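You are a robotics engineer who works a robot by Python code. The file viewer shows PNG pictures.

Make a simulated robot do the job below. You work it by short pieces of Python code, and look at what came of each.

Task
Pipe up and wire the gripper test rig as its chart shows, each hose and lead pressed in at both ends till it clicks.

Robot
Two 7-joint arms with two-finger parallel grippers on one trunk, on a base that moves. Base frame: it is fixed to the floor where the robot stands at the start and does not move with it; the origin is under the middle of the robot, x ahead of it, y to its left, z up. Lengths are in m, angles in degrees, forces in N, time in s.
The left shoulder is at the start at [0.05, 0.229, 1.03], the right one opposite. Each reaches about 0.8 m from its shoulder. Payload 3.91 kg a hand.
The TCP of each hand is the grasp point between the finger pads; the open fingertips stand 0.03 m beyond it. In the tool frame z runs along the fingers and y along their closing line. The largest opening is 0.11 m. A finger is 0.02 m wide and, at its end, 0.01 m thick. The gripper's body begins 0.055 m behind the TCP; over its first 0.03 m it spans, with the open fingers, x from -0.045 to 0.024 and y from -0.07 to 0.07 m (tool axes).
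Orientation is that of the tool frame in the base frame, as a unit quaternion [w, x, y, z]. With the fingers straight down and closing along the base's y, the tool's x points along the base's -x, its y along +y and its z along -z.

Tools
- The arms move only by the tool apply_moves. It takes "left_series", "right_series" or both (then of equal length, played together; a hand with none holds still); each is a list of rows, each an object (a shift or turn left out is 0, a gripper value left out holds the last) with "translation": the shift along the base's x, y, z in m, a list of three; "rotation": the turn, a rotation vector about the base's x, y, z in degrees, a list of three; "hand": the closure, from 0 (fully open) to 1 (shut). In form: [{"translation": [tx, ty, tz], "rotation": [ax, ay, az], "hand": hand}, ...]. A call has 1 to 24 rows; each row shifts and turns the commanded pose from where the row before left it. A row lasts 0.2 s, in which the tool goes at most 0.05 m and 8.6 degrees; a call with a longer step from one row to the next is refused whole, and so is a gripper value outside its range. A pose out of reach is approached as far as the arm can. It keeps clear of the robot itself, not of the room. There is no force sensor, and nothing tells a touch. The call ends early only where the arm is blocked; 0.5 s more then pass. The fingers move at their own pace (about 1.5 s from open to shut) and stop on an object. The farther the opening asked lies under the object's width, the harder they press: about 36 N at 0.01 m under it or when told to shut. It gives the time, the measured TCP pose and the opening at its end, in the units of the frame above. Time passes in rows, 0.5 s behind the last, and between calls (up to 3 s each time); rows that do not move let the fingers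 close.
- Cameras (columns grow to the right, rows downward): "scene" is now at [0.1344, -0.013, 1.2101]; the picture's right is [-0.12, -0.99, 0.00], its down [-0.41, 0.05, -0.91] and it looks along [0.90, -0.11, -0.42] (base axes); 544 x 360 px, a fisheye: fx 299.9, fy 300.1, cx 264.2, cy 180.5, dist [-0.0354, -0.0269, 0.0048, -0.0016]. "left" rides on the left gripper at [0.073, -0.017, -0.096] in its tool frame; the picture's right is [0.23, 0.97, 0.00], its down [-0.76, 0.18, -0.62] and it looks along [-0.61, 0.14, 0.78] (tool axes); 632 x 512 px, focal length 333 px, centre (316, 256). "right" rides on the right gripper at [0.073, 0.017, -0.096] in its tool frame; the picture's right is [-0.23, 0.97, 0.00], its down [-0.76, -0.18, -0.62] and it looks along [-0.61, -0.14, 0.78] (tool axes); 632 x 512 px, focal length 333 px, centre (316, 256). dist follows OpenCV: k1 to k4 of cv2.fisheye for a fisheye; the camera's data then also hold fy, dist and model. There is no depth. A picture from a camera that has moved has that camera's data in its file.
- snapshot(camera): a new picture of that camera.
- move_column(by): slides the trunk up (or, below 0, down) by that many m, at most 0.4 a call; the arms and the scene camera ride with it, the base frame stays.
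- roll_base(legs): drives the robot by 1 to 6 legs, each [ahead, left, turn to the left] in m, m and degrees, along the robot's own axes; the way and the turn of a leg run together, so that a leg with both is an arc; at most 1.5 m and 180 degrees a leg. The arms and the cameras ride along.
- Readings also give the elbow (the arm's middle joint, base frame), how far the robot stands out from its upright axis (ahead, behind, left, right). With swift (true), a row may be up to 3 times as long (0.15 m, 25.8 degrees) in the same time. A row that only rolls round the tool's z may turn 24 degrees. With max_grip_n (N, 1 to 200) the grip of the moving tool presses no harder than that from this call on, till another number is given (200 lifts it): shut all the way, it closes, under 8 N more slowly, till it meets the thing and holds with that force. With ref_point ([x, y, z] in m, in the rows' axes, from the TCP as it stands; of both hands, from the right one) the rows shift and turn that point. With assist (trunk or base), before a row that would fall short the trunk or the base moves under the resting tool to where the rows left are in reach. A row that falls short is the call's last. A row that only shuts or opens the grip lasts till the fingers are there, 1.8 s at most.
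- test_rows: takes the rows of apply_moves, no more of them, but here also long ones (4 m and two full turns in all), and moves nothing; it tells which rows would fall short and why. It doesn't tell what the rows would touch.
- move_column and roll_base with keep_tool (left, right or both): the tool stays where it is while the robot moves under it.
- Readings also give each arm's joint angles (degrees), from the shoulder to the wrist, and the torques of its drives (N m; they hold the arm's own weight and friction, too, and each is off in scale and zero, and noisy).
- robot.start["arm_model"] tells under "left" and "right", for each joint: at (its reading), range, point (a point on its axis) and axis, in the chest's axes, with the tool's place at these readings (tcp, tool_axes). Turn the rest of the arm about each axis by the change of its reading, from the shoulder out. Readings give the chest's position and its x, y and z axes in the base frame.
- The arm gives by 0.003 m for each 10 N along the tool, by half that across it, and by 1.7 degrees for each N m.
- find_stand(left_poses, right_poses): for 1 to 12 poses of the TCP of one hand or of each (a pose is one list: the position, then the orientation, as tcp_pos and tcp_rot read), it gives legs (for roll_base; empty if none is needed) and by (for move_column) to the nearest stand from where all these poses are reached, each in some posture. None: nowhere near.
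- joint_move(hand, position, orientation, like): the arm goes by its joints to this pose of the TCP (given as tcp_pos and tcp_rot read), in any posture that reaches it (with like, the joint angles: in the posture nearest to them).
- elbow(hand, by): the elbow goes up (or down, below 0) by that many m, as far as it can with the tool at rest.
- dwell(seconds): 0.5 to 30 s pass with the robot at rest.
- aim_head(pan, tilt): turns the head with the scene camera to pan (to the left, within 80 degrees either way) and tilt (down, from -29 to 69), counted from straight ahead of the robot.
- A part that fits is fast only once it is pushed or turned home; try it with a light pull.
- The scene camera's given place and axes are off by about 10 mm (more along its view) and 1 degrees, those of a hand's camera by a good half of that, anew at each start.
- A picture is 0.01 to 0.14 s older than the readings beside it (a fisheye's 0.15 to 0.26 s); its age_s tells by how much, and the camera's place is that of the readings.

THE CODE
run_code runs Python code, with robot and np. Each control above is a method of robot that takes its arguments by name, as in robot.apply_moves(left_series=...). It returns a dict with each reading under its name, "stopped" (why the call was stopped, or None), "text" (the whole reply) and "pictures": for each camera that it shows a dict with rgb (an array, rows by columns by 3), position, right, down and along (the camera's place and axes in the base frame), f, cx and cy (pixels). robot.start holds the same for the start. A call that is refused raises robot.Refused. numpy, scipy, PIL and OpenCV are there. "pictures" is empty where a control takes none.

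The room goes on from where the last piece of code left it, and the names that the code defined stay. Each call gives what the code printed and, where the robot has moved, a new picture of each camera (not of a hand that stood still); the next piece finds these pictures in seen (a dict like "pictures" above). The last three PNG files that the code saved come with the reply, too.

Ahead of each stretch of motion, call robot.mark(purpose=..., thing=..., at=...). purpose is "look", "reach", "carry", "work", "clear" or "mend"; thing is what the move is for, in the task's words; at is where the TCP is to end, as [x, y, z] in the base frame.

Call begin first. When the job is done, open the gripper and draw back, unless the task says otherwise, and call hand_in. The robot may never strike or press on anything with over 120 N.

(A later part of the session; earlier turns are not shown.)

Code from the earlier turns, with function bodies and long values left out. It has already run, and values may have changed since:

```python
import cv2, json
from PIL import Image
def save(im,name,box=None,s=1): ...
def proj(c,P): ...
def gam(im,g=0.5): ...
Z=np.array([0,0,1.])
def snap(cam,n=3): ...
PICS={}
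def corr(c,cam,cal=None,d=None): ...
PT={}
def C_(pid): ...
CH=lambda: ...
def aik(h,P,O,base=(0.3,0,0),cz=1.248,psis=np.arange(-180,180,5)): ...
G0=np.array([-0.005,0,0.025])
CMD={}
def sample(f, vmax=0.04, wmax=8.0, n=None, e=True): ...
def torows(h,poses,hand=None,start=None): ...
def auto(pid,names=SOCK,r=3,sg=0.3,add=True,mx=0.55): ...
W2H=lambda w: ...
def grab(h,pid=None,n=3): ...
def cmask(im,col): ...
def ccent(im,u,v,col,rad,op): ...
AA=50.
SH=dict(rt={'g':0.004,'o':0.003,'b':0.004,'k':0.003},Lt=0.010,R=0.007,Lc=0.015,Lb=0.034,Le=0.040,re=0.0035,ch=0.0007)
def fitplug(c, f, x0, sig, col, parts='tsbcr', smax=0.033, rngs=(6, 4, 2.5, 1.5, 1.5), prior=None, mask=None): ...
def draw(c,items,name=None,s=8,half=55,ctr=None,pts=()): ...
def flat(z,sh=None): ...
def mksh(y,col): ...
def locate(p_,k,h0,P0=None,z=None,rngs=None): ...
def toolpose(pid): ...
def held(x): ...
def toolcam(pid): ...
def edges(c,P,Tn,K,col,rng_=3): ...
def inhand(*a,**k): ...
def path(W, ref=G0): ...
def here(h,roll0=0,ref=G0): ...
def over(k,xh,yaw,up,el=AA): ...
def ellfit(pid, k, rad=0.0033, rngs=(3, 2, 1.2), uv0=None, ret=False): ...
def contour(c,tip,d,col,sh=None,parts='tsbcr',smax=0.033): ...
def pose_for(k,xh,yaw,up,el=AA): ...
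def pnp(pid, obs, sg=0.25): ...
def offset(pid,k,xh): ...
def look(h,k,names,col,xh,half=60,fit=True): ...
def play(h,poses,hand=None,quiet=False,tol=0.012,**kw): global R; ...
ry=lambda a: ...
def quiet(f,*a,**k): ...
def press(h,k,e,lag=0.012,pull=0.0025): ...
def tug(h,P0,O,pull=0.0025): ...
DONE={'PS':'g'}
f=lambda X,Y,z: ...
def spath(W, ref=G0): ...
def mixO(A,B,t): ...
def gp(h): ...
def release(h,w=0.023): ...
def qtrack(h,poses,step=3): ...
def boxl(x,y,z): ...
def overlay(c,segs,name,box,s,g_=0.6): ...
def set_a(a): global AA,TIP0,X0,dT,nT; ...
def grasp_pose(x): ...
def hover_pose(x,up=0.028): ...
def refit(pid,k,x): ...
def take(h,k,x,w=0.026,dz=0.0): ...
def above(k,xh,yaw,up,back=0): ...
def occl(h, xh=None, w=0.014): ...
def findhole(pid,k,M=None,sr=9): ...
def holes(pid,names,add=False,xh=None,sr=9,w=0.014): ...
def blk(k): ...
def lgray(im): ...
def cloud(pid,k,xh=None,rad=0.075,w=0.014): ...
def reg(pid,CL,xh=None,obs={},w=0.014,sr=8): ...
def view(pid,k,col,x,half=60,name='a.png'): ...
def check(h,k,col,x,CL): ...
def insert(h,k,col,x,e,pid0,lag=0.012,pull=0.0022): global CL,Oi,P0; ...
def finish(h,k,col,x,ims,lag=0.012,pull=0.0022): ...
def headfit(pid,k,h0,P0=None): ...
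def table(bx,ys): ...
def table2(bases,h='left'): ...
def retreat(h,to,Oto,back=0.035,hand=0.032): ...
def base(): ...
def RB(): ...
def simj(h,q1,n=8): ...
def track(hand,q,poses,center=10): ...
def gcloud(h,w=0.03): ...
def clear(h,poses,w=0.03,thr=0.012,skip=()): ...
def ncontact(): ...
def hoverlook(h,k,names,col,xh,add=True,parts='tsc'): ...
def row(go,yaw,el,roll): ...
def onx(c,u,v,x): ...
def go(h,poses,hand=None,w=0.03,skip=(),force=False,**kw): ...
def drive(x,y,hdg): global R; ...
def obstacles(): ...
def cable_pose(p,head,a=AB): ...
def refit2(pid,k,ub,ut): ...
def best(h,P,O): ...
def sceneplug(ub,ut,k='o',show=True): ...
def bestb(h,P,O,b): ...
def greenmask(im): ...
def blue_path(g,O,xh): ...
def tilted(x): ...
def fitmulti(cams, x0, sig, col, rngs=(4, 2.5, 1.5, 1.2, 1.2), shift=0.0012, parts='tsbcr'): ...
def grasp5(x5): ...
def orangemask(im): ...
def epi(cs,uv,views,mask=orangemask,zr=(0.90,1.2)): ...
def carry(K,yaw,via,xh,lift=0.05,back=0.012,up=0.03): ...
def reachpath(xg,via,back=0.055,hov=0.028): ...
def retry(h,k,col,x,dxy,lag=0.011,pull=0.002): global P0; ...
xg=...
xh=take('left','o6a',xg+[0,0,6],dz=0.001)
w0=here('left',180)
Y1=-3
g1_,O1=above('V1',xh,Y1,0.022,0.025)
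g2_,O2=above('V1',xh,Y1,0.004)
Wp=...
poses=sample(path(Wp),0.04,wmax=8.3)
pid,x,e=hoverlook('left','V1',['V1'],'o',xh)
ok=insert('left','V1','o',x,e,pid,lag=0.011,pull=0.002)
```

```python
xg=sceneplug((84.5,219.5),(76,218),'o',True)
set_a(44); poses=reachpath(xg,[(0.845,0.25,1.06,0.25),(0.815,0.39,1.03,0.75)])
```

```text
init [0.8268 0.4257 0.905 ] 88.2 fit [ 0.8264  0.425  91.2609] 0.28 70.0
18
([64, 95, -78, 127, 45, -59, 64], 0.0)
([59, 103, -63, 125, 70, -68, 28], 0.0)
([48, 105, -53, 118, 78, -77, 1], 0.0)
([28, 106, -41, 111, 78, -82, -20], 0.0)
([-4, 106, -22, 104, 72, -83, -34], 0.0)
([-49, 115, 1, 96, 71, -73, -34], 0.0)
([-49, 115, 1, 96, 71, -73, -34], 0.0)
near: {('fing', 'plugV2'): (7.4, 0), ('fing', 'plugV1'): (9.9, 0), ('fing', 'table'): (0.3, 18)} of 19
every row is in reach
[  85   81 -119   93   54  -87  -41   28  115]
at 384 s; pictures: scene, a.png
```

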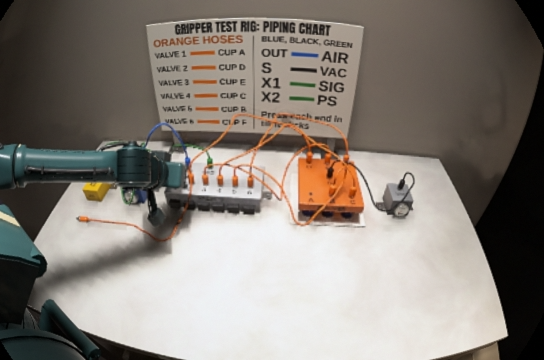

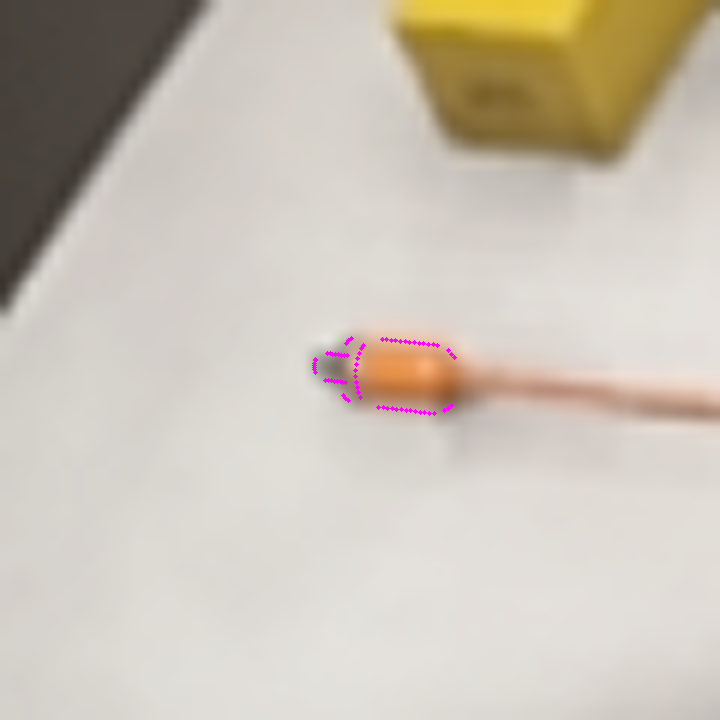

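```python
poses=reachpath(xg,[(0.885,0.225,1.045,0.35),(0.835,0.36,1.01,0.85)],back=0.045)
for P,O in poses[::2]:
    s=aik('left',P,O,base=base(),psis=[112]); s=s[(s[:,5]<0)&(s[:,0]>-20)]; print(np.round(s).astype(int).tolist())
```

```text
18
([65, 91, -78, 123, 46, -59, 60], 0.0)
([64, 88, -66, 116, 66, -75, 28], 0.0)
([66, 85, -65, 110, 70, -91, 4], 0.0)
([69, 85, -71, 106, 68, -100, -17], 0.0)
([64, 88, -75, 103, 59, -103, -38], 0.0)
([51, 85, -77, 96, 50, -95, -46], 0.0)
([51, 85, -77, 96, 50, -95, -46], 0.0)
near: {('fing', 'plugV2'): (7.3, 0), ('fing', 'plugV1'): (9.7, 0), ('fing', 'table'): (0.3, 18)} of 19
every row is in reach
[  85   81 -119   93   54  -87  -41   28  115]
[]
[[-13, 103, -8, 122, 46, -49, 71, 22, 112]]
[[-11, 106, -5, 119, 67, -54, 45, 25, 112]]
[[-16, 108, 3, 114, 79, -62, 25, 30, 112]]
[]
[]
[]
[]
[]
at 384 s; pictures: scene
```

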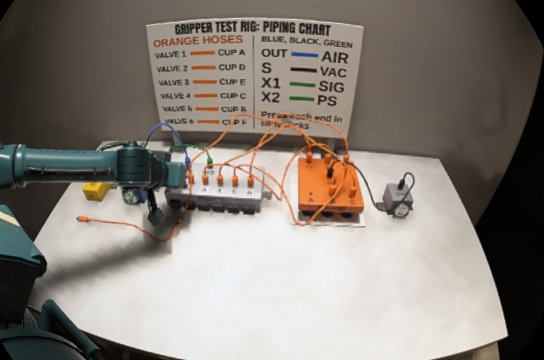

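```python
poses=reachpath(xg,[(0.88,0.225,1.055,0.35),(0.832,0.36,1.02,0.85)],back=0.048)
release('left',0.021)
robot.mark(purpose='reach',thing='other plug of the valve 1 hose',at=grasp_pose(xg)[0].tolist())
play('left',poses,hand=[None,None,None]+[W2H(0.032)]*(len(poses)-3))
pid=grab('left'); xg,info=refit(pid,'o6b',xg); off=toolpose(pid)[0]-CMD['left'][0]; print(off)
```

```text
18
([65, 92, -78, 123, 47, -59, 60], 0.0)
([65, 89, -65, 117, 67, -77, 27], 0.0)
([67, 86, -64, 111, 71, -92, 4], 0.0)
([69, 86, -70, 108, 68, -102, -18], 0.0)
([63, 88, -73, 104, 59, -103, -39], 0.0)
([50, 85, -76, 96, 50, -95, -46], 0.0)
([50, 85, -76, 96, 50, -95, -46], 0.0)
near: {('fing', 'plugV2'): (7.4, 0), ('fing', 'plugV1'): (9.8, 0), ('fing', 'table'): (0.3, 18)} of 19
every row is in reach
[  85   81 -119   93   54  -87  -41   28  115]
left t 389.0 tcp [0.8262 0.4115 0.9546] err mm [-0.6  1.8 -0.2] deg [ 0.02  0.12 -0.25] w 0.0322 q [81, 84, -110, 95, 53, -92, -44] 
o6b [ 0.8249  0.4265 94.2287] rms 0.23 n 72.0
[-0.0009  0.0023 -0.001 ]
at 389 s; pictures: scene, left, a.png
```

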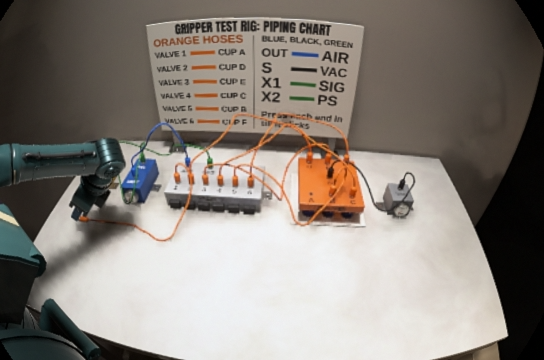

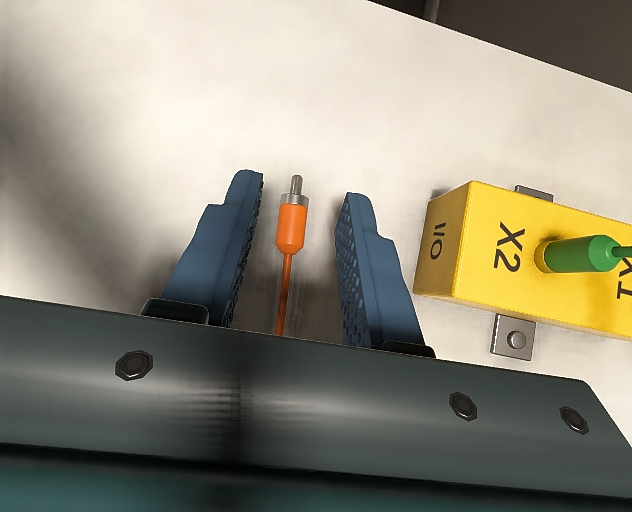

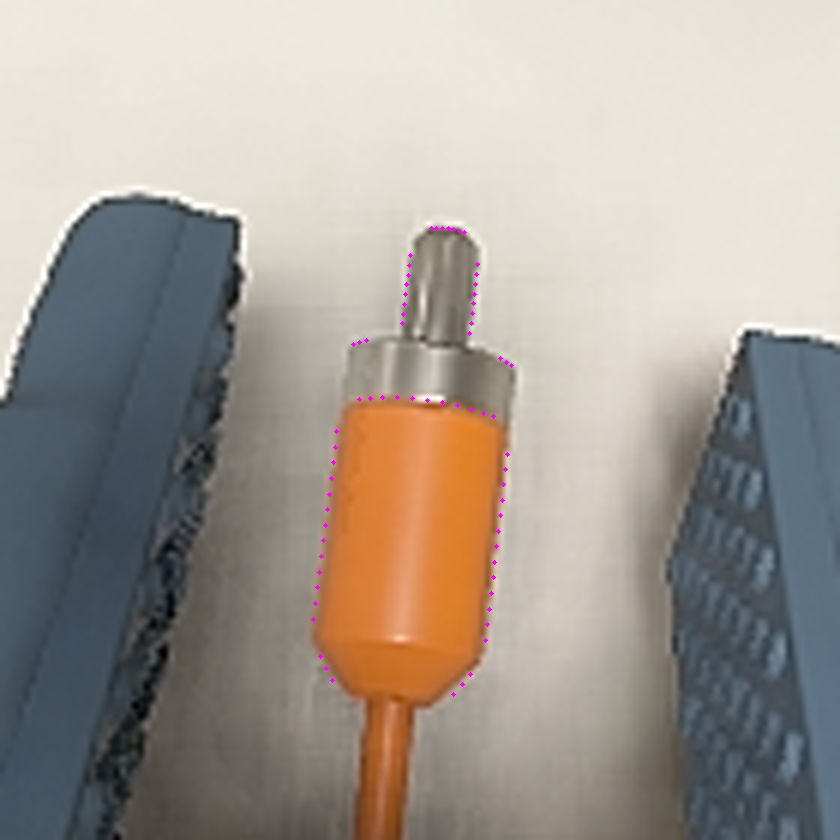

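```python
clear('left',[grasp_pose(xg)],0.026,thr=0.015)
xh=take('left','o6b',xg-np.r_[off[:2]*0.6,0],dz=0.001); print(xh,ncontact()); xh[2]=0.5*(xh[2]+ncontact())
YA=-10
poses=carry('A',YA,[(0.80,0.37,1.035,0.3),(0.78,0.20,1.10,0.48),(0.785,0.01,1.10,0.62),(0.825,-0.085,1.065,0.93)],xh,lift=0.045,back=0.025,up=0.022)
print(np.round([p[0]+p[1]@G0 for p in poses[-6:]],3)); print(np.round([np.linalg.norm(p[0]+p[1]@G0-PT['V1']-[0,0,.02]) for p in poses],2))
```

```text
near: {('fing', 'table'): (0.3, 0)} of 1
left t 390.7 tcp [0.8244 0.4104 0.9285] err mm [-2.2  0.5  0.7] deg [-0.23  0.08 -0.35] w 0.0121 q [78, 81, -111, 92, 55, -89, -40] 
l172 in hand d,y,n mm [ 43.06   0.23 -23.38] yaw,pitch [0.23 0.13] rms 0.2 40.0
nominal [ 41.8   0.  -21.8]
[ 0.0431  0.0002 -0.0234  0.2291  0.1319] -0.02294051685542821
23
([63, 92, -79, 101, 61, -95, -39], 0.0)
([50, 103, -56, 115, 76, -91, -21], 0.0)
([23, 100, -17, 126, 85, -95, 3], 0.0)
([81, 75, -67, 129, 81, -107, 29], 0.0)
([106, 55, -98, 124, 82, -95, 52], 0.0)
([102, 45, -100, 124, 64, -88, 79], 0.0)
([84, 40, -96, 115, 37, -85, 94], 0.0)
([72, 38, -88, 105, 28, -80, 88], 0.0)
near: {('fing', 'C'): (4.0, 23)} of 24
wrist-shoulder 0.3
[[ 0.804 -0.057  1.085]
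 [ 0.816 -0.075  1.074]
 [ 0.832 -0.09   1.058]
 [ 0.855 -0.1    1.029]
 [ 0.882 -0.106  1.003]
 [ 0.898 -0.109  0.993]]
[0.26 0.26 0.25 0.25 0.24 0.23 0.22 0.21 0.21 0.21 0.21 0.21 0.23 0.24 0.27 0.28 0.3  0.3  0.31 0.31 0.31 0.3  0.3 ]
at 391 s; pictures: scene, left, a.png
```

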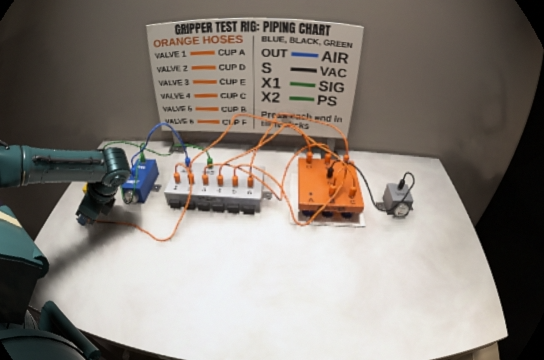

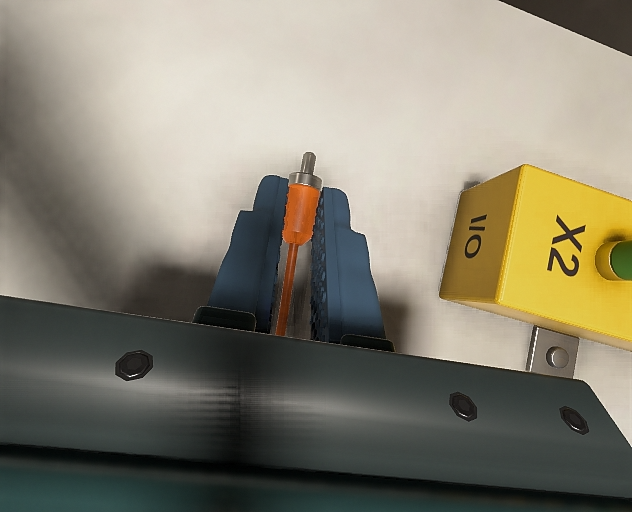

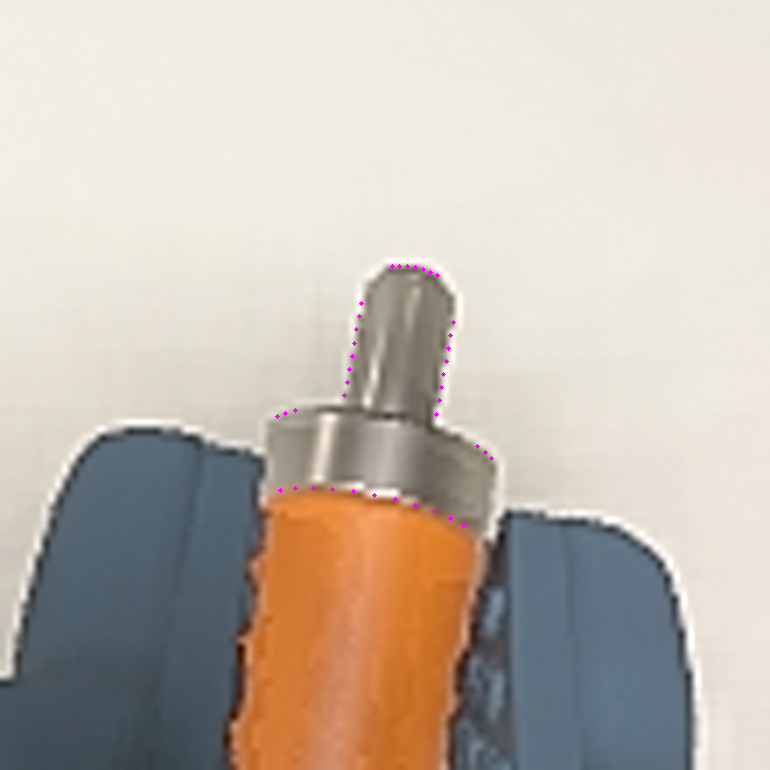

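```python
t=robot.test_rows(left_series=torows('left',poses)); print(t['text'])
if 'every row' in t['text']:
    robot.mark(purpose='carry',thing='valve 1 hose plug to cup A',at=poses[-1][0].tolist())
    play('left',poses[:-2])
    pid=grab('left'); ob=holes(pid,['A'],False,xh); c,_=snap('scene',2); cs=corr(c,'scene'); save(gam(c['rgb'],0.8),'b.png',(150,70,400,270),5)
```

```text
every row is in reach
left t 395.4 tcp [ 0.8323 -0.0965  1.0431] err mm [-2.1 -0.7 -0.6] deg [ 0.05 -0.12  0.38] w 0.0121 q [88, 39, -100, 115, 39, -84, 96] 
l173 A:d[-0.5, 0.1] sc1.00 rms0.12 n36
at 396 s; pictures: scene, left, b.png
```

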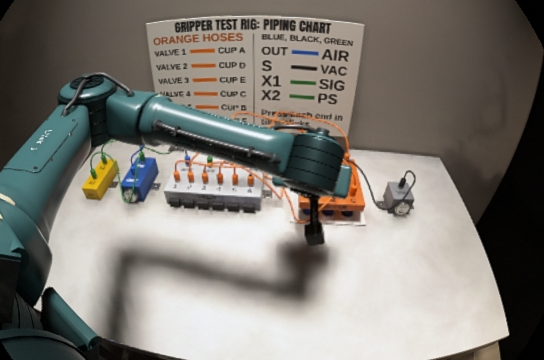

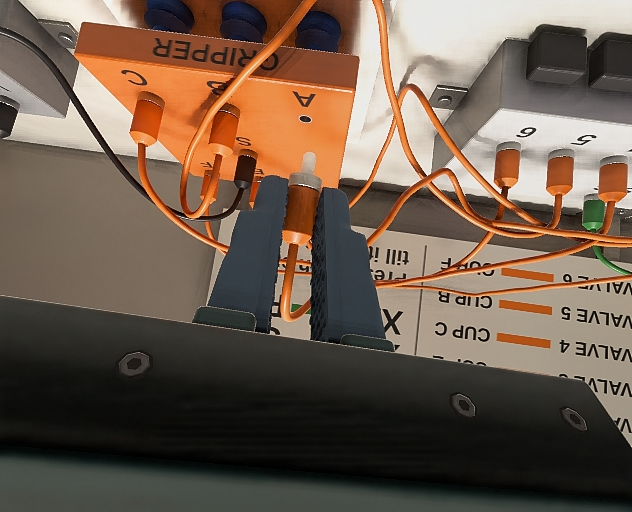

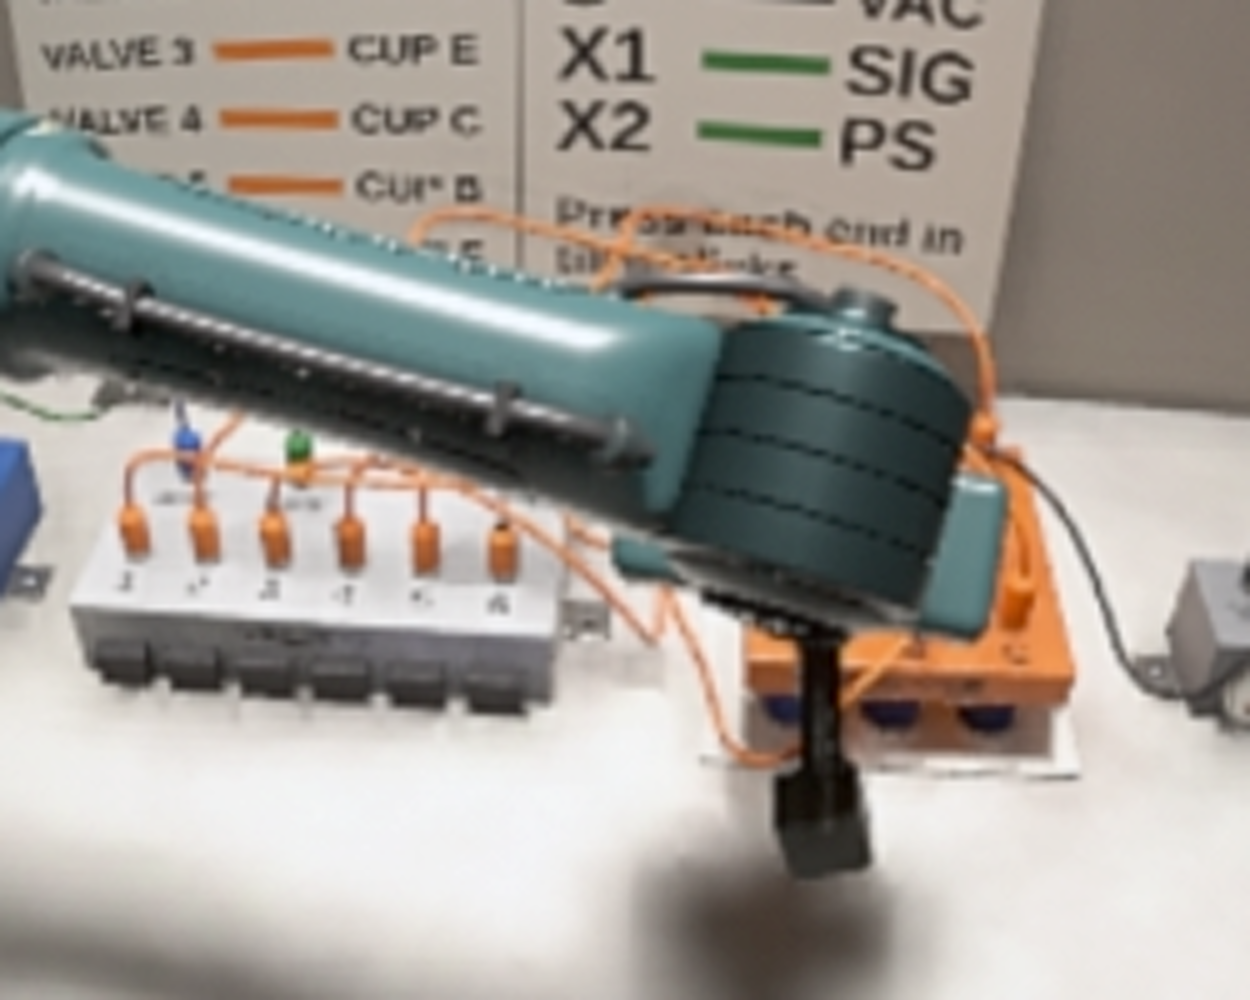

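```python
play('left',[(p+[0.0008,0.0004,0.0005],o) for p,o in poses[-2:]])
pid,x,e=hoverlook('left','A',['A'],'o',xh)
```

```text
left t 396.5 tcp [ 0.8761 -0.1049  1.0067] err mm [-1.1 -0.1 -0.2] deg [ 0.39 -0.11 -0.05] w 0.0121 q [83, 37, -101, 104, 33, -76, 95] 
l174 in hand d,y,n mm [ 42.67   0.38 -23.15] yaw,pitch [0.31 0.15] rms 0.24 34.5
l174 A:d[0.2, 0.9] sc0.75 rms0.25 n36
dp [-0.1 -0.1 -0.3] {'A': [-0.0, -0.0]}
tip-hole mm [-0.12  0.79  4.29] tool-cmd [-0.99  0.02 -0.57] axis [-0.     0.012 -1.   ]
at 396 s; pictures: scene, left, a.png
```

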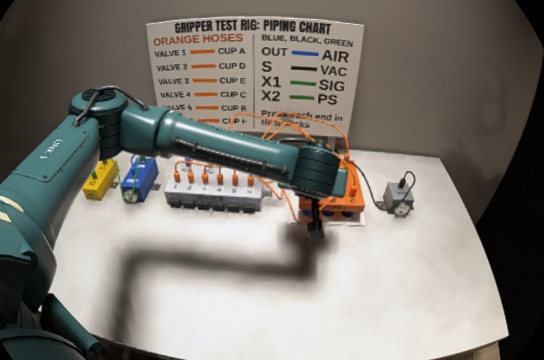

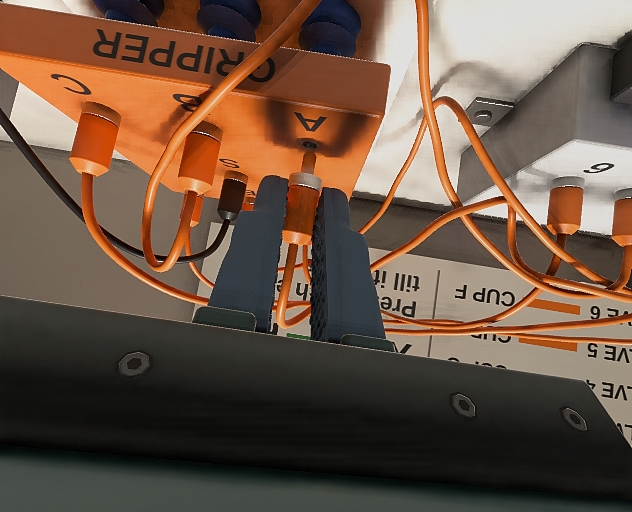

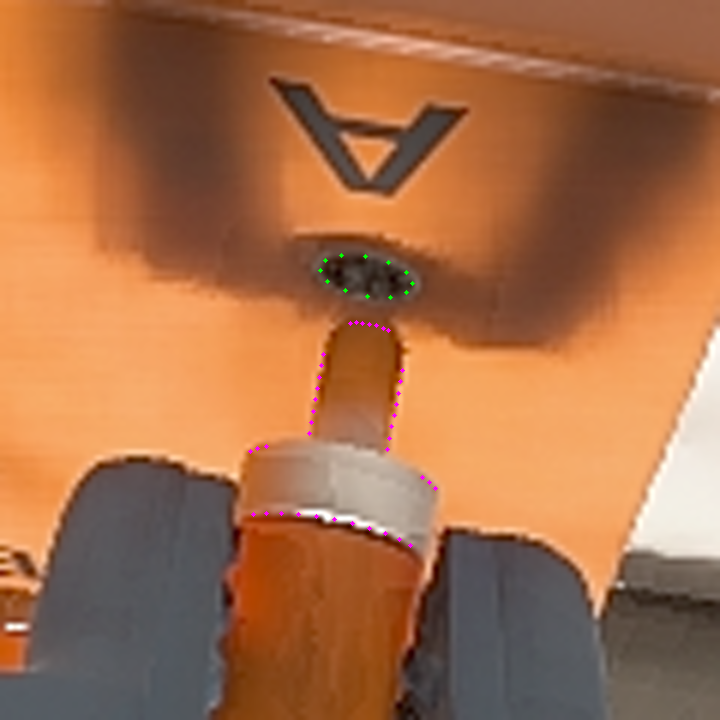

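```python
ok=insert('left','A','o',x,e,pid,lag=0.011,pull=0.002); print(ok,len(DONE),DONE)
```

```text
left t 397.5 tcp [ 0.8768 -0.1063  0.9972] err mm [-0.5 -0.7  0.1] deg [ 0.25 -0.3  -0.09] w 0.0121 q [82, 36, -102, 103, 32, -75, 96] 
reg [-1.6  0.5  1. ] [ 0.1   0.02 -0.04] n 530/721 rms 0.42
slip -0.09 tip-hole mm [-0.94  0.06 -3.75] tool-cmd [-1.94  0.05  1.09] axis [ 0.     0.013 -1.   ]
left t 398.4 tcp [ 0.8762 -0.1062  0.9912] err mm [-1.1 -0.6  9.8] deg [-0.04 -1.49  0.22] w 0.0121 q [81, 36, -102, 103, 30, -75, 97] 
[3.8, -0.36, 1.75, 0.45, 1.54, 0.81, 0.06]
reg [ 0.   0.4 -0.4] [-0.01 -0.02 -0.04] n 370/596 rms 0.31
slip -0.14 tip-hole mm [  0.14   0.   -10.66] tool-cmd [-1.22  0.07  9.63] axis [ 0.008  0.008 -1.   ]
left t 399.1 tcp [ 0.8766 -0.1061  0.9916] err mm [-0.7 -0.5 -2.8] deg [0.07 0.17 0.18] w 0.0121 q [81, 36, -102, 103, 31, -75, 96] 
[13.79, 0.95, 8.08, 0.48, -0.72, -0.49, -0.02]
reg [-0.6  0.3 -0.9] [-0.   -0.04 -0.06] n 371/592 rms 0.31
slip -0.13 tip-hole mm [  0.11   0.02 -10.67] tool-cmd [-0.77  0.15 -3.12] axis [-0.003  0.007 -1.   ]
HOLDS
True 20 {'PS': 'g', 'X2': 'g', 'F': 'o', 'V6': 'o', 'VAC': 'k', 'S': 'k', 'V3': 'o', 'E': 'o', 'SIG': 'g', 'X1': 'g', 'OUT': 'b', 'AIR': 'b', 'V2': 'o', 'D': 'o', 'B': 'o', 'V5': 'o', 'V4': 'o', 'C': 'o', 'V1': 'o', 'A': 'o'}
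at 399 s; pictures: scene, left, a.png
```

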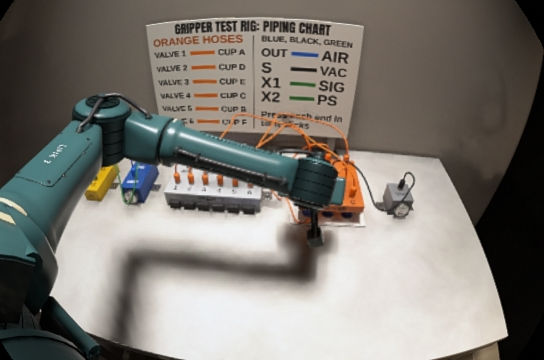

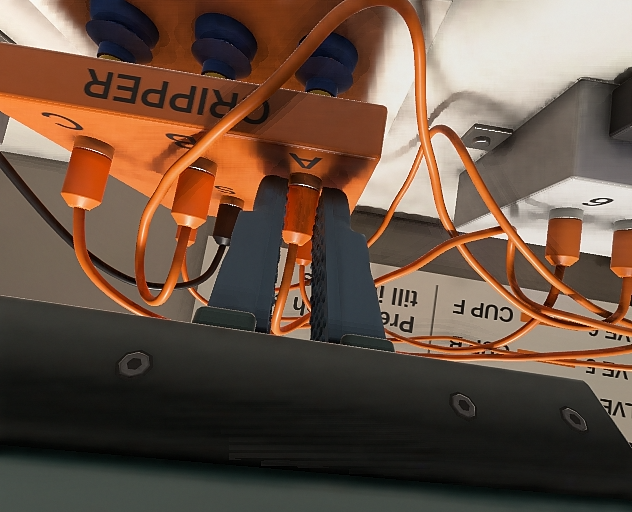

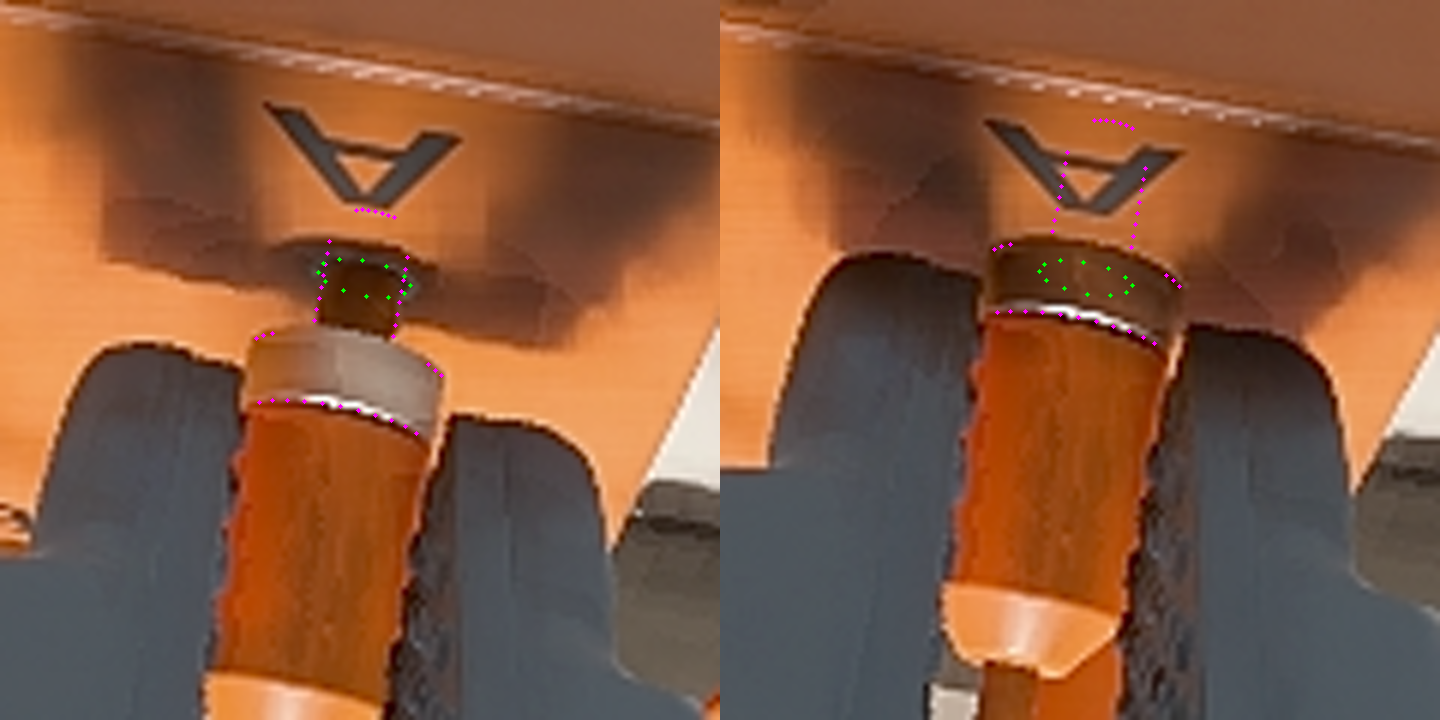

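```python
release('left',0.022)
g,O=gp('left'); w0=here('left')
Wp=[w0,row(g-O[:,2]*0.055+[0,0,0.006],*w0[3:]),[0.80,-0.10,1.07,-14,50,0],[0.76,-0.11,1.09,-18,52,0]]
poses=sample(path(Wp),0.04); robot.mark(purpose='clear',thing='gripper test rig',at=poses[-1][0].tolist())
go('left',poses,hand=[None,None,None]+[0.0]*(len(poses)-3))
pF=grab('left',n=5); save(gam(C_(pF)['rgb'],0.8),'a.png',None,2)
```

```text
q [86, 40, -91, 123, 45, -92, 94] [98, 37, -97, 129, 56, -90, 99] max err 0.0
near: {('fing', 'plugA'): (8.6, 0)} of 6
left t 402.0 tcp [ 0.7401 -0.1016  1.1053] err mm [-1.5  2.4 -1.3] deg [ 0.16 -0.11 -0.2 ] w 0.1046 q [94, 38, -92, 129, 55, -94, 97]
at 402 s; pictures: scene, left, a.png
```

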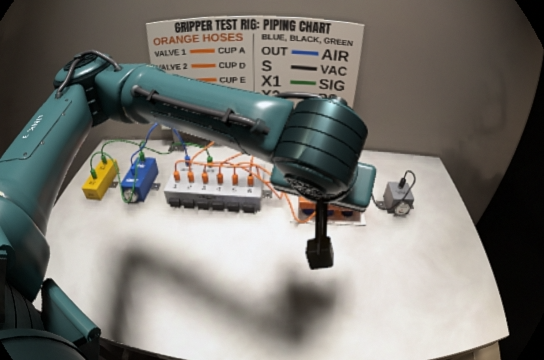

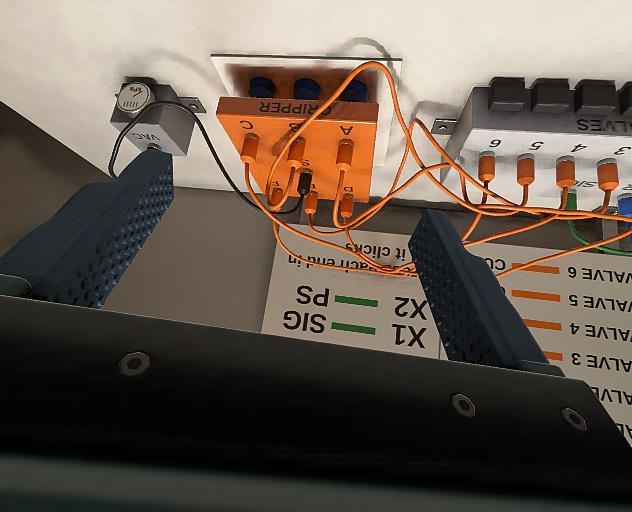

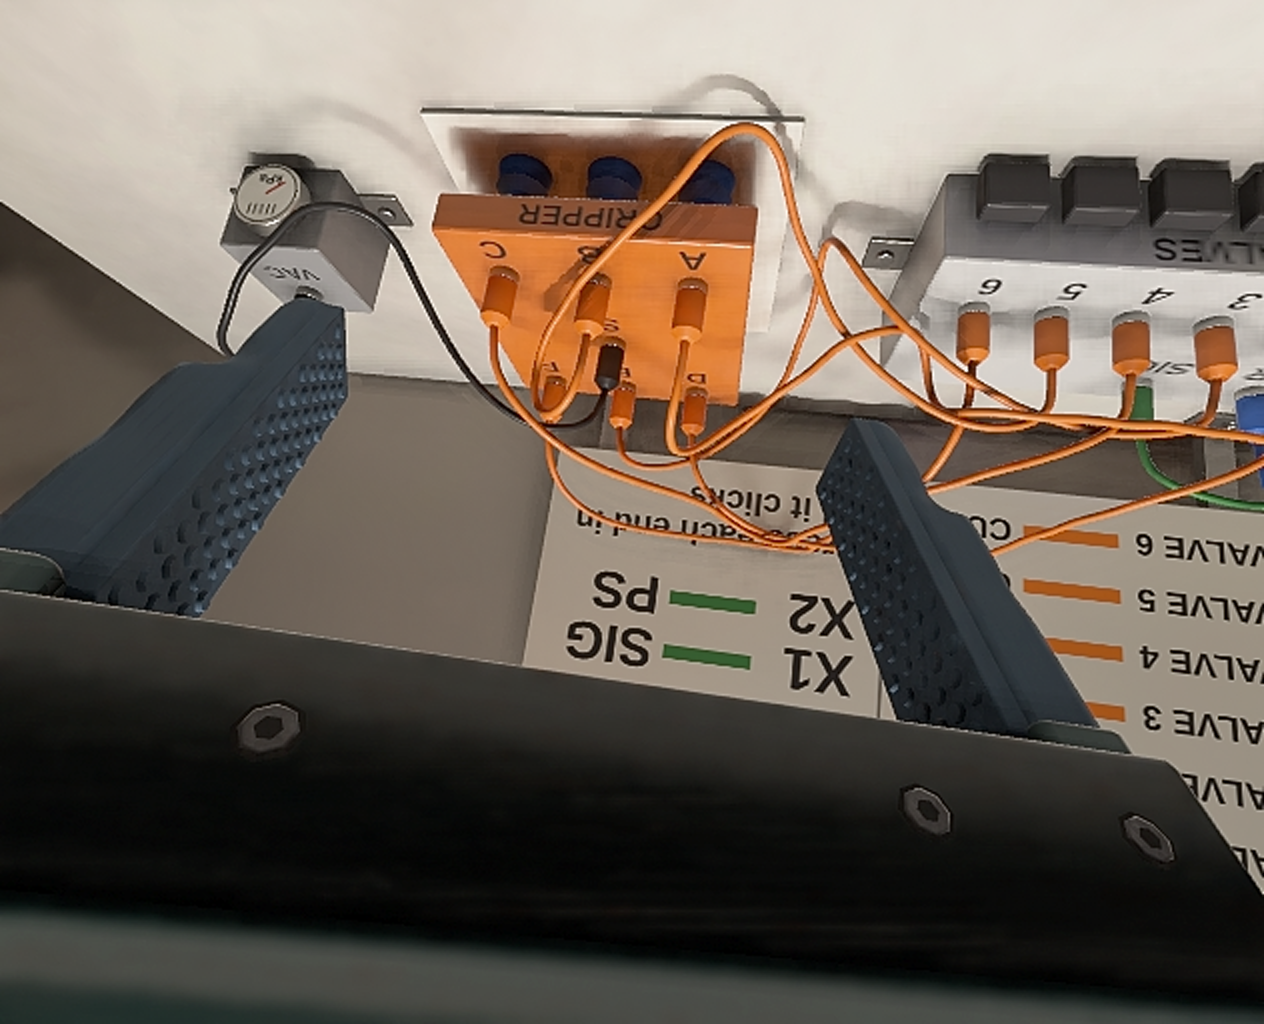

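```python
ids=[p_ for p_ in PICS if p_[0]=='l' and p_[1:].isdigit()]; print(ids[-14:])
sel={'A':pF,'B':pF,'C':pF,'D':pF,'E':pF,'F':pF,'S':pF,'VAC':'l158','V6':pF,'V5':pF,'V4':pF,'V3':pF,'V2':'l170','V1':'l170','SIG':'l167','AIR':'l152','PS':'l170','OUT':'l170','X2':'l171','X1':'l114'}
ims=[]
for k,p_ in sel.items():
    c=C_(p_); tip=PT[k]-[0,0,0.0106]; ctr=proj(c,PT[k]+[0,0,0.011]); dist=np.linalg.norm(PT[k]-c['position']); half=int(np.clip(0.022*333/dist,18,60))
    P,_,K=contour(c,tip,-Z,DONE[k],SH,'sbcr',0.033); uv=proj(c,P)
    pad=np.pad(gam(c['rgb'],0.75),((100,100),(100,100),(0,0))); u0,v0=int(ctr[0])-half,int(ctr[1])-half
    if not(-100<u0<632 and -100<v0<512): print(k,'out',ctr); ims.append(np.zeros((280,280,3),np.uint8)); continue
    im=cv2.resize(np.ascontiguousarray(pad[v0+100:v0+100+2*half,u0+100:u0+100+2*half]),(280,280),interpolation=cv2.INTER_CUBIC); s=280/(2*half)
    for p in uv: cv2.circle(im,tuple(np.round((p-[u0,v0]+.5)*s-.5).astype(int).tolist()),1,(0,255,255),-1)
    im=np.ascontiguousarray(im[::-1,::-1]); cv2.putText(im,k+' '+p_,(5,22),0,0.7,(255,0,255),2); ims.append(im)
Image.fromarray(np.vstack([np.hstack(ims[i:i+5]) for i in range(0,20,5)])).save('a.png')
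c,_=snap('scene',8); save(gam(c['rgb'],0.8),'b.png',(70,110,290,230),6)
```

```text
['l165', 'l166', 'l167', 'l168', 'l169', 'l170', 'l171', 'l172', 'l173', 'l174', 'l175', 'l176', 'l177', 'l178']
at 402 s; pictures: a.png, b.png
```

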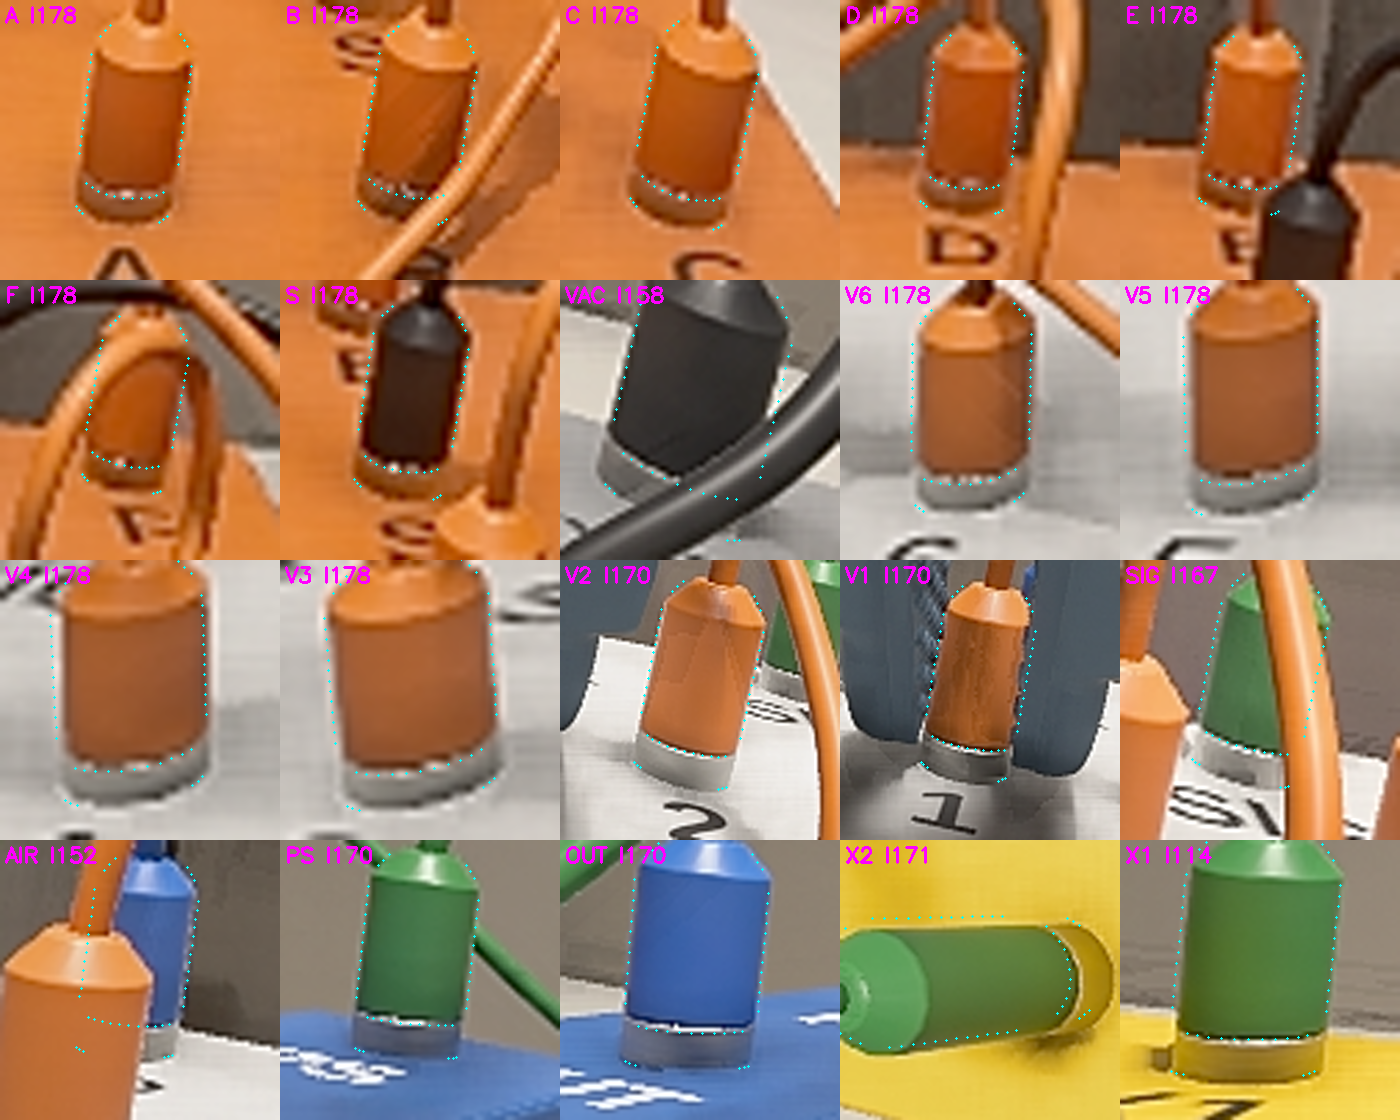

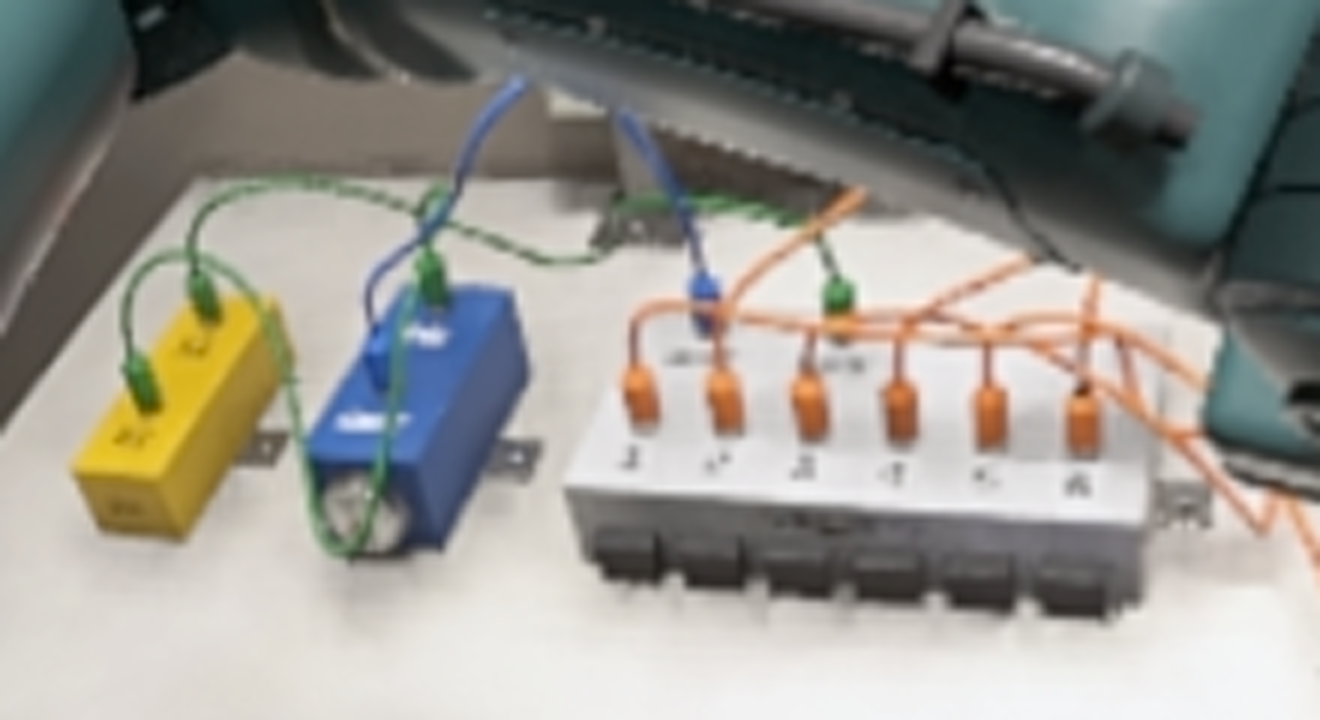

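Request:
hand_in()

```text
Handed in.
```

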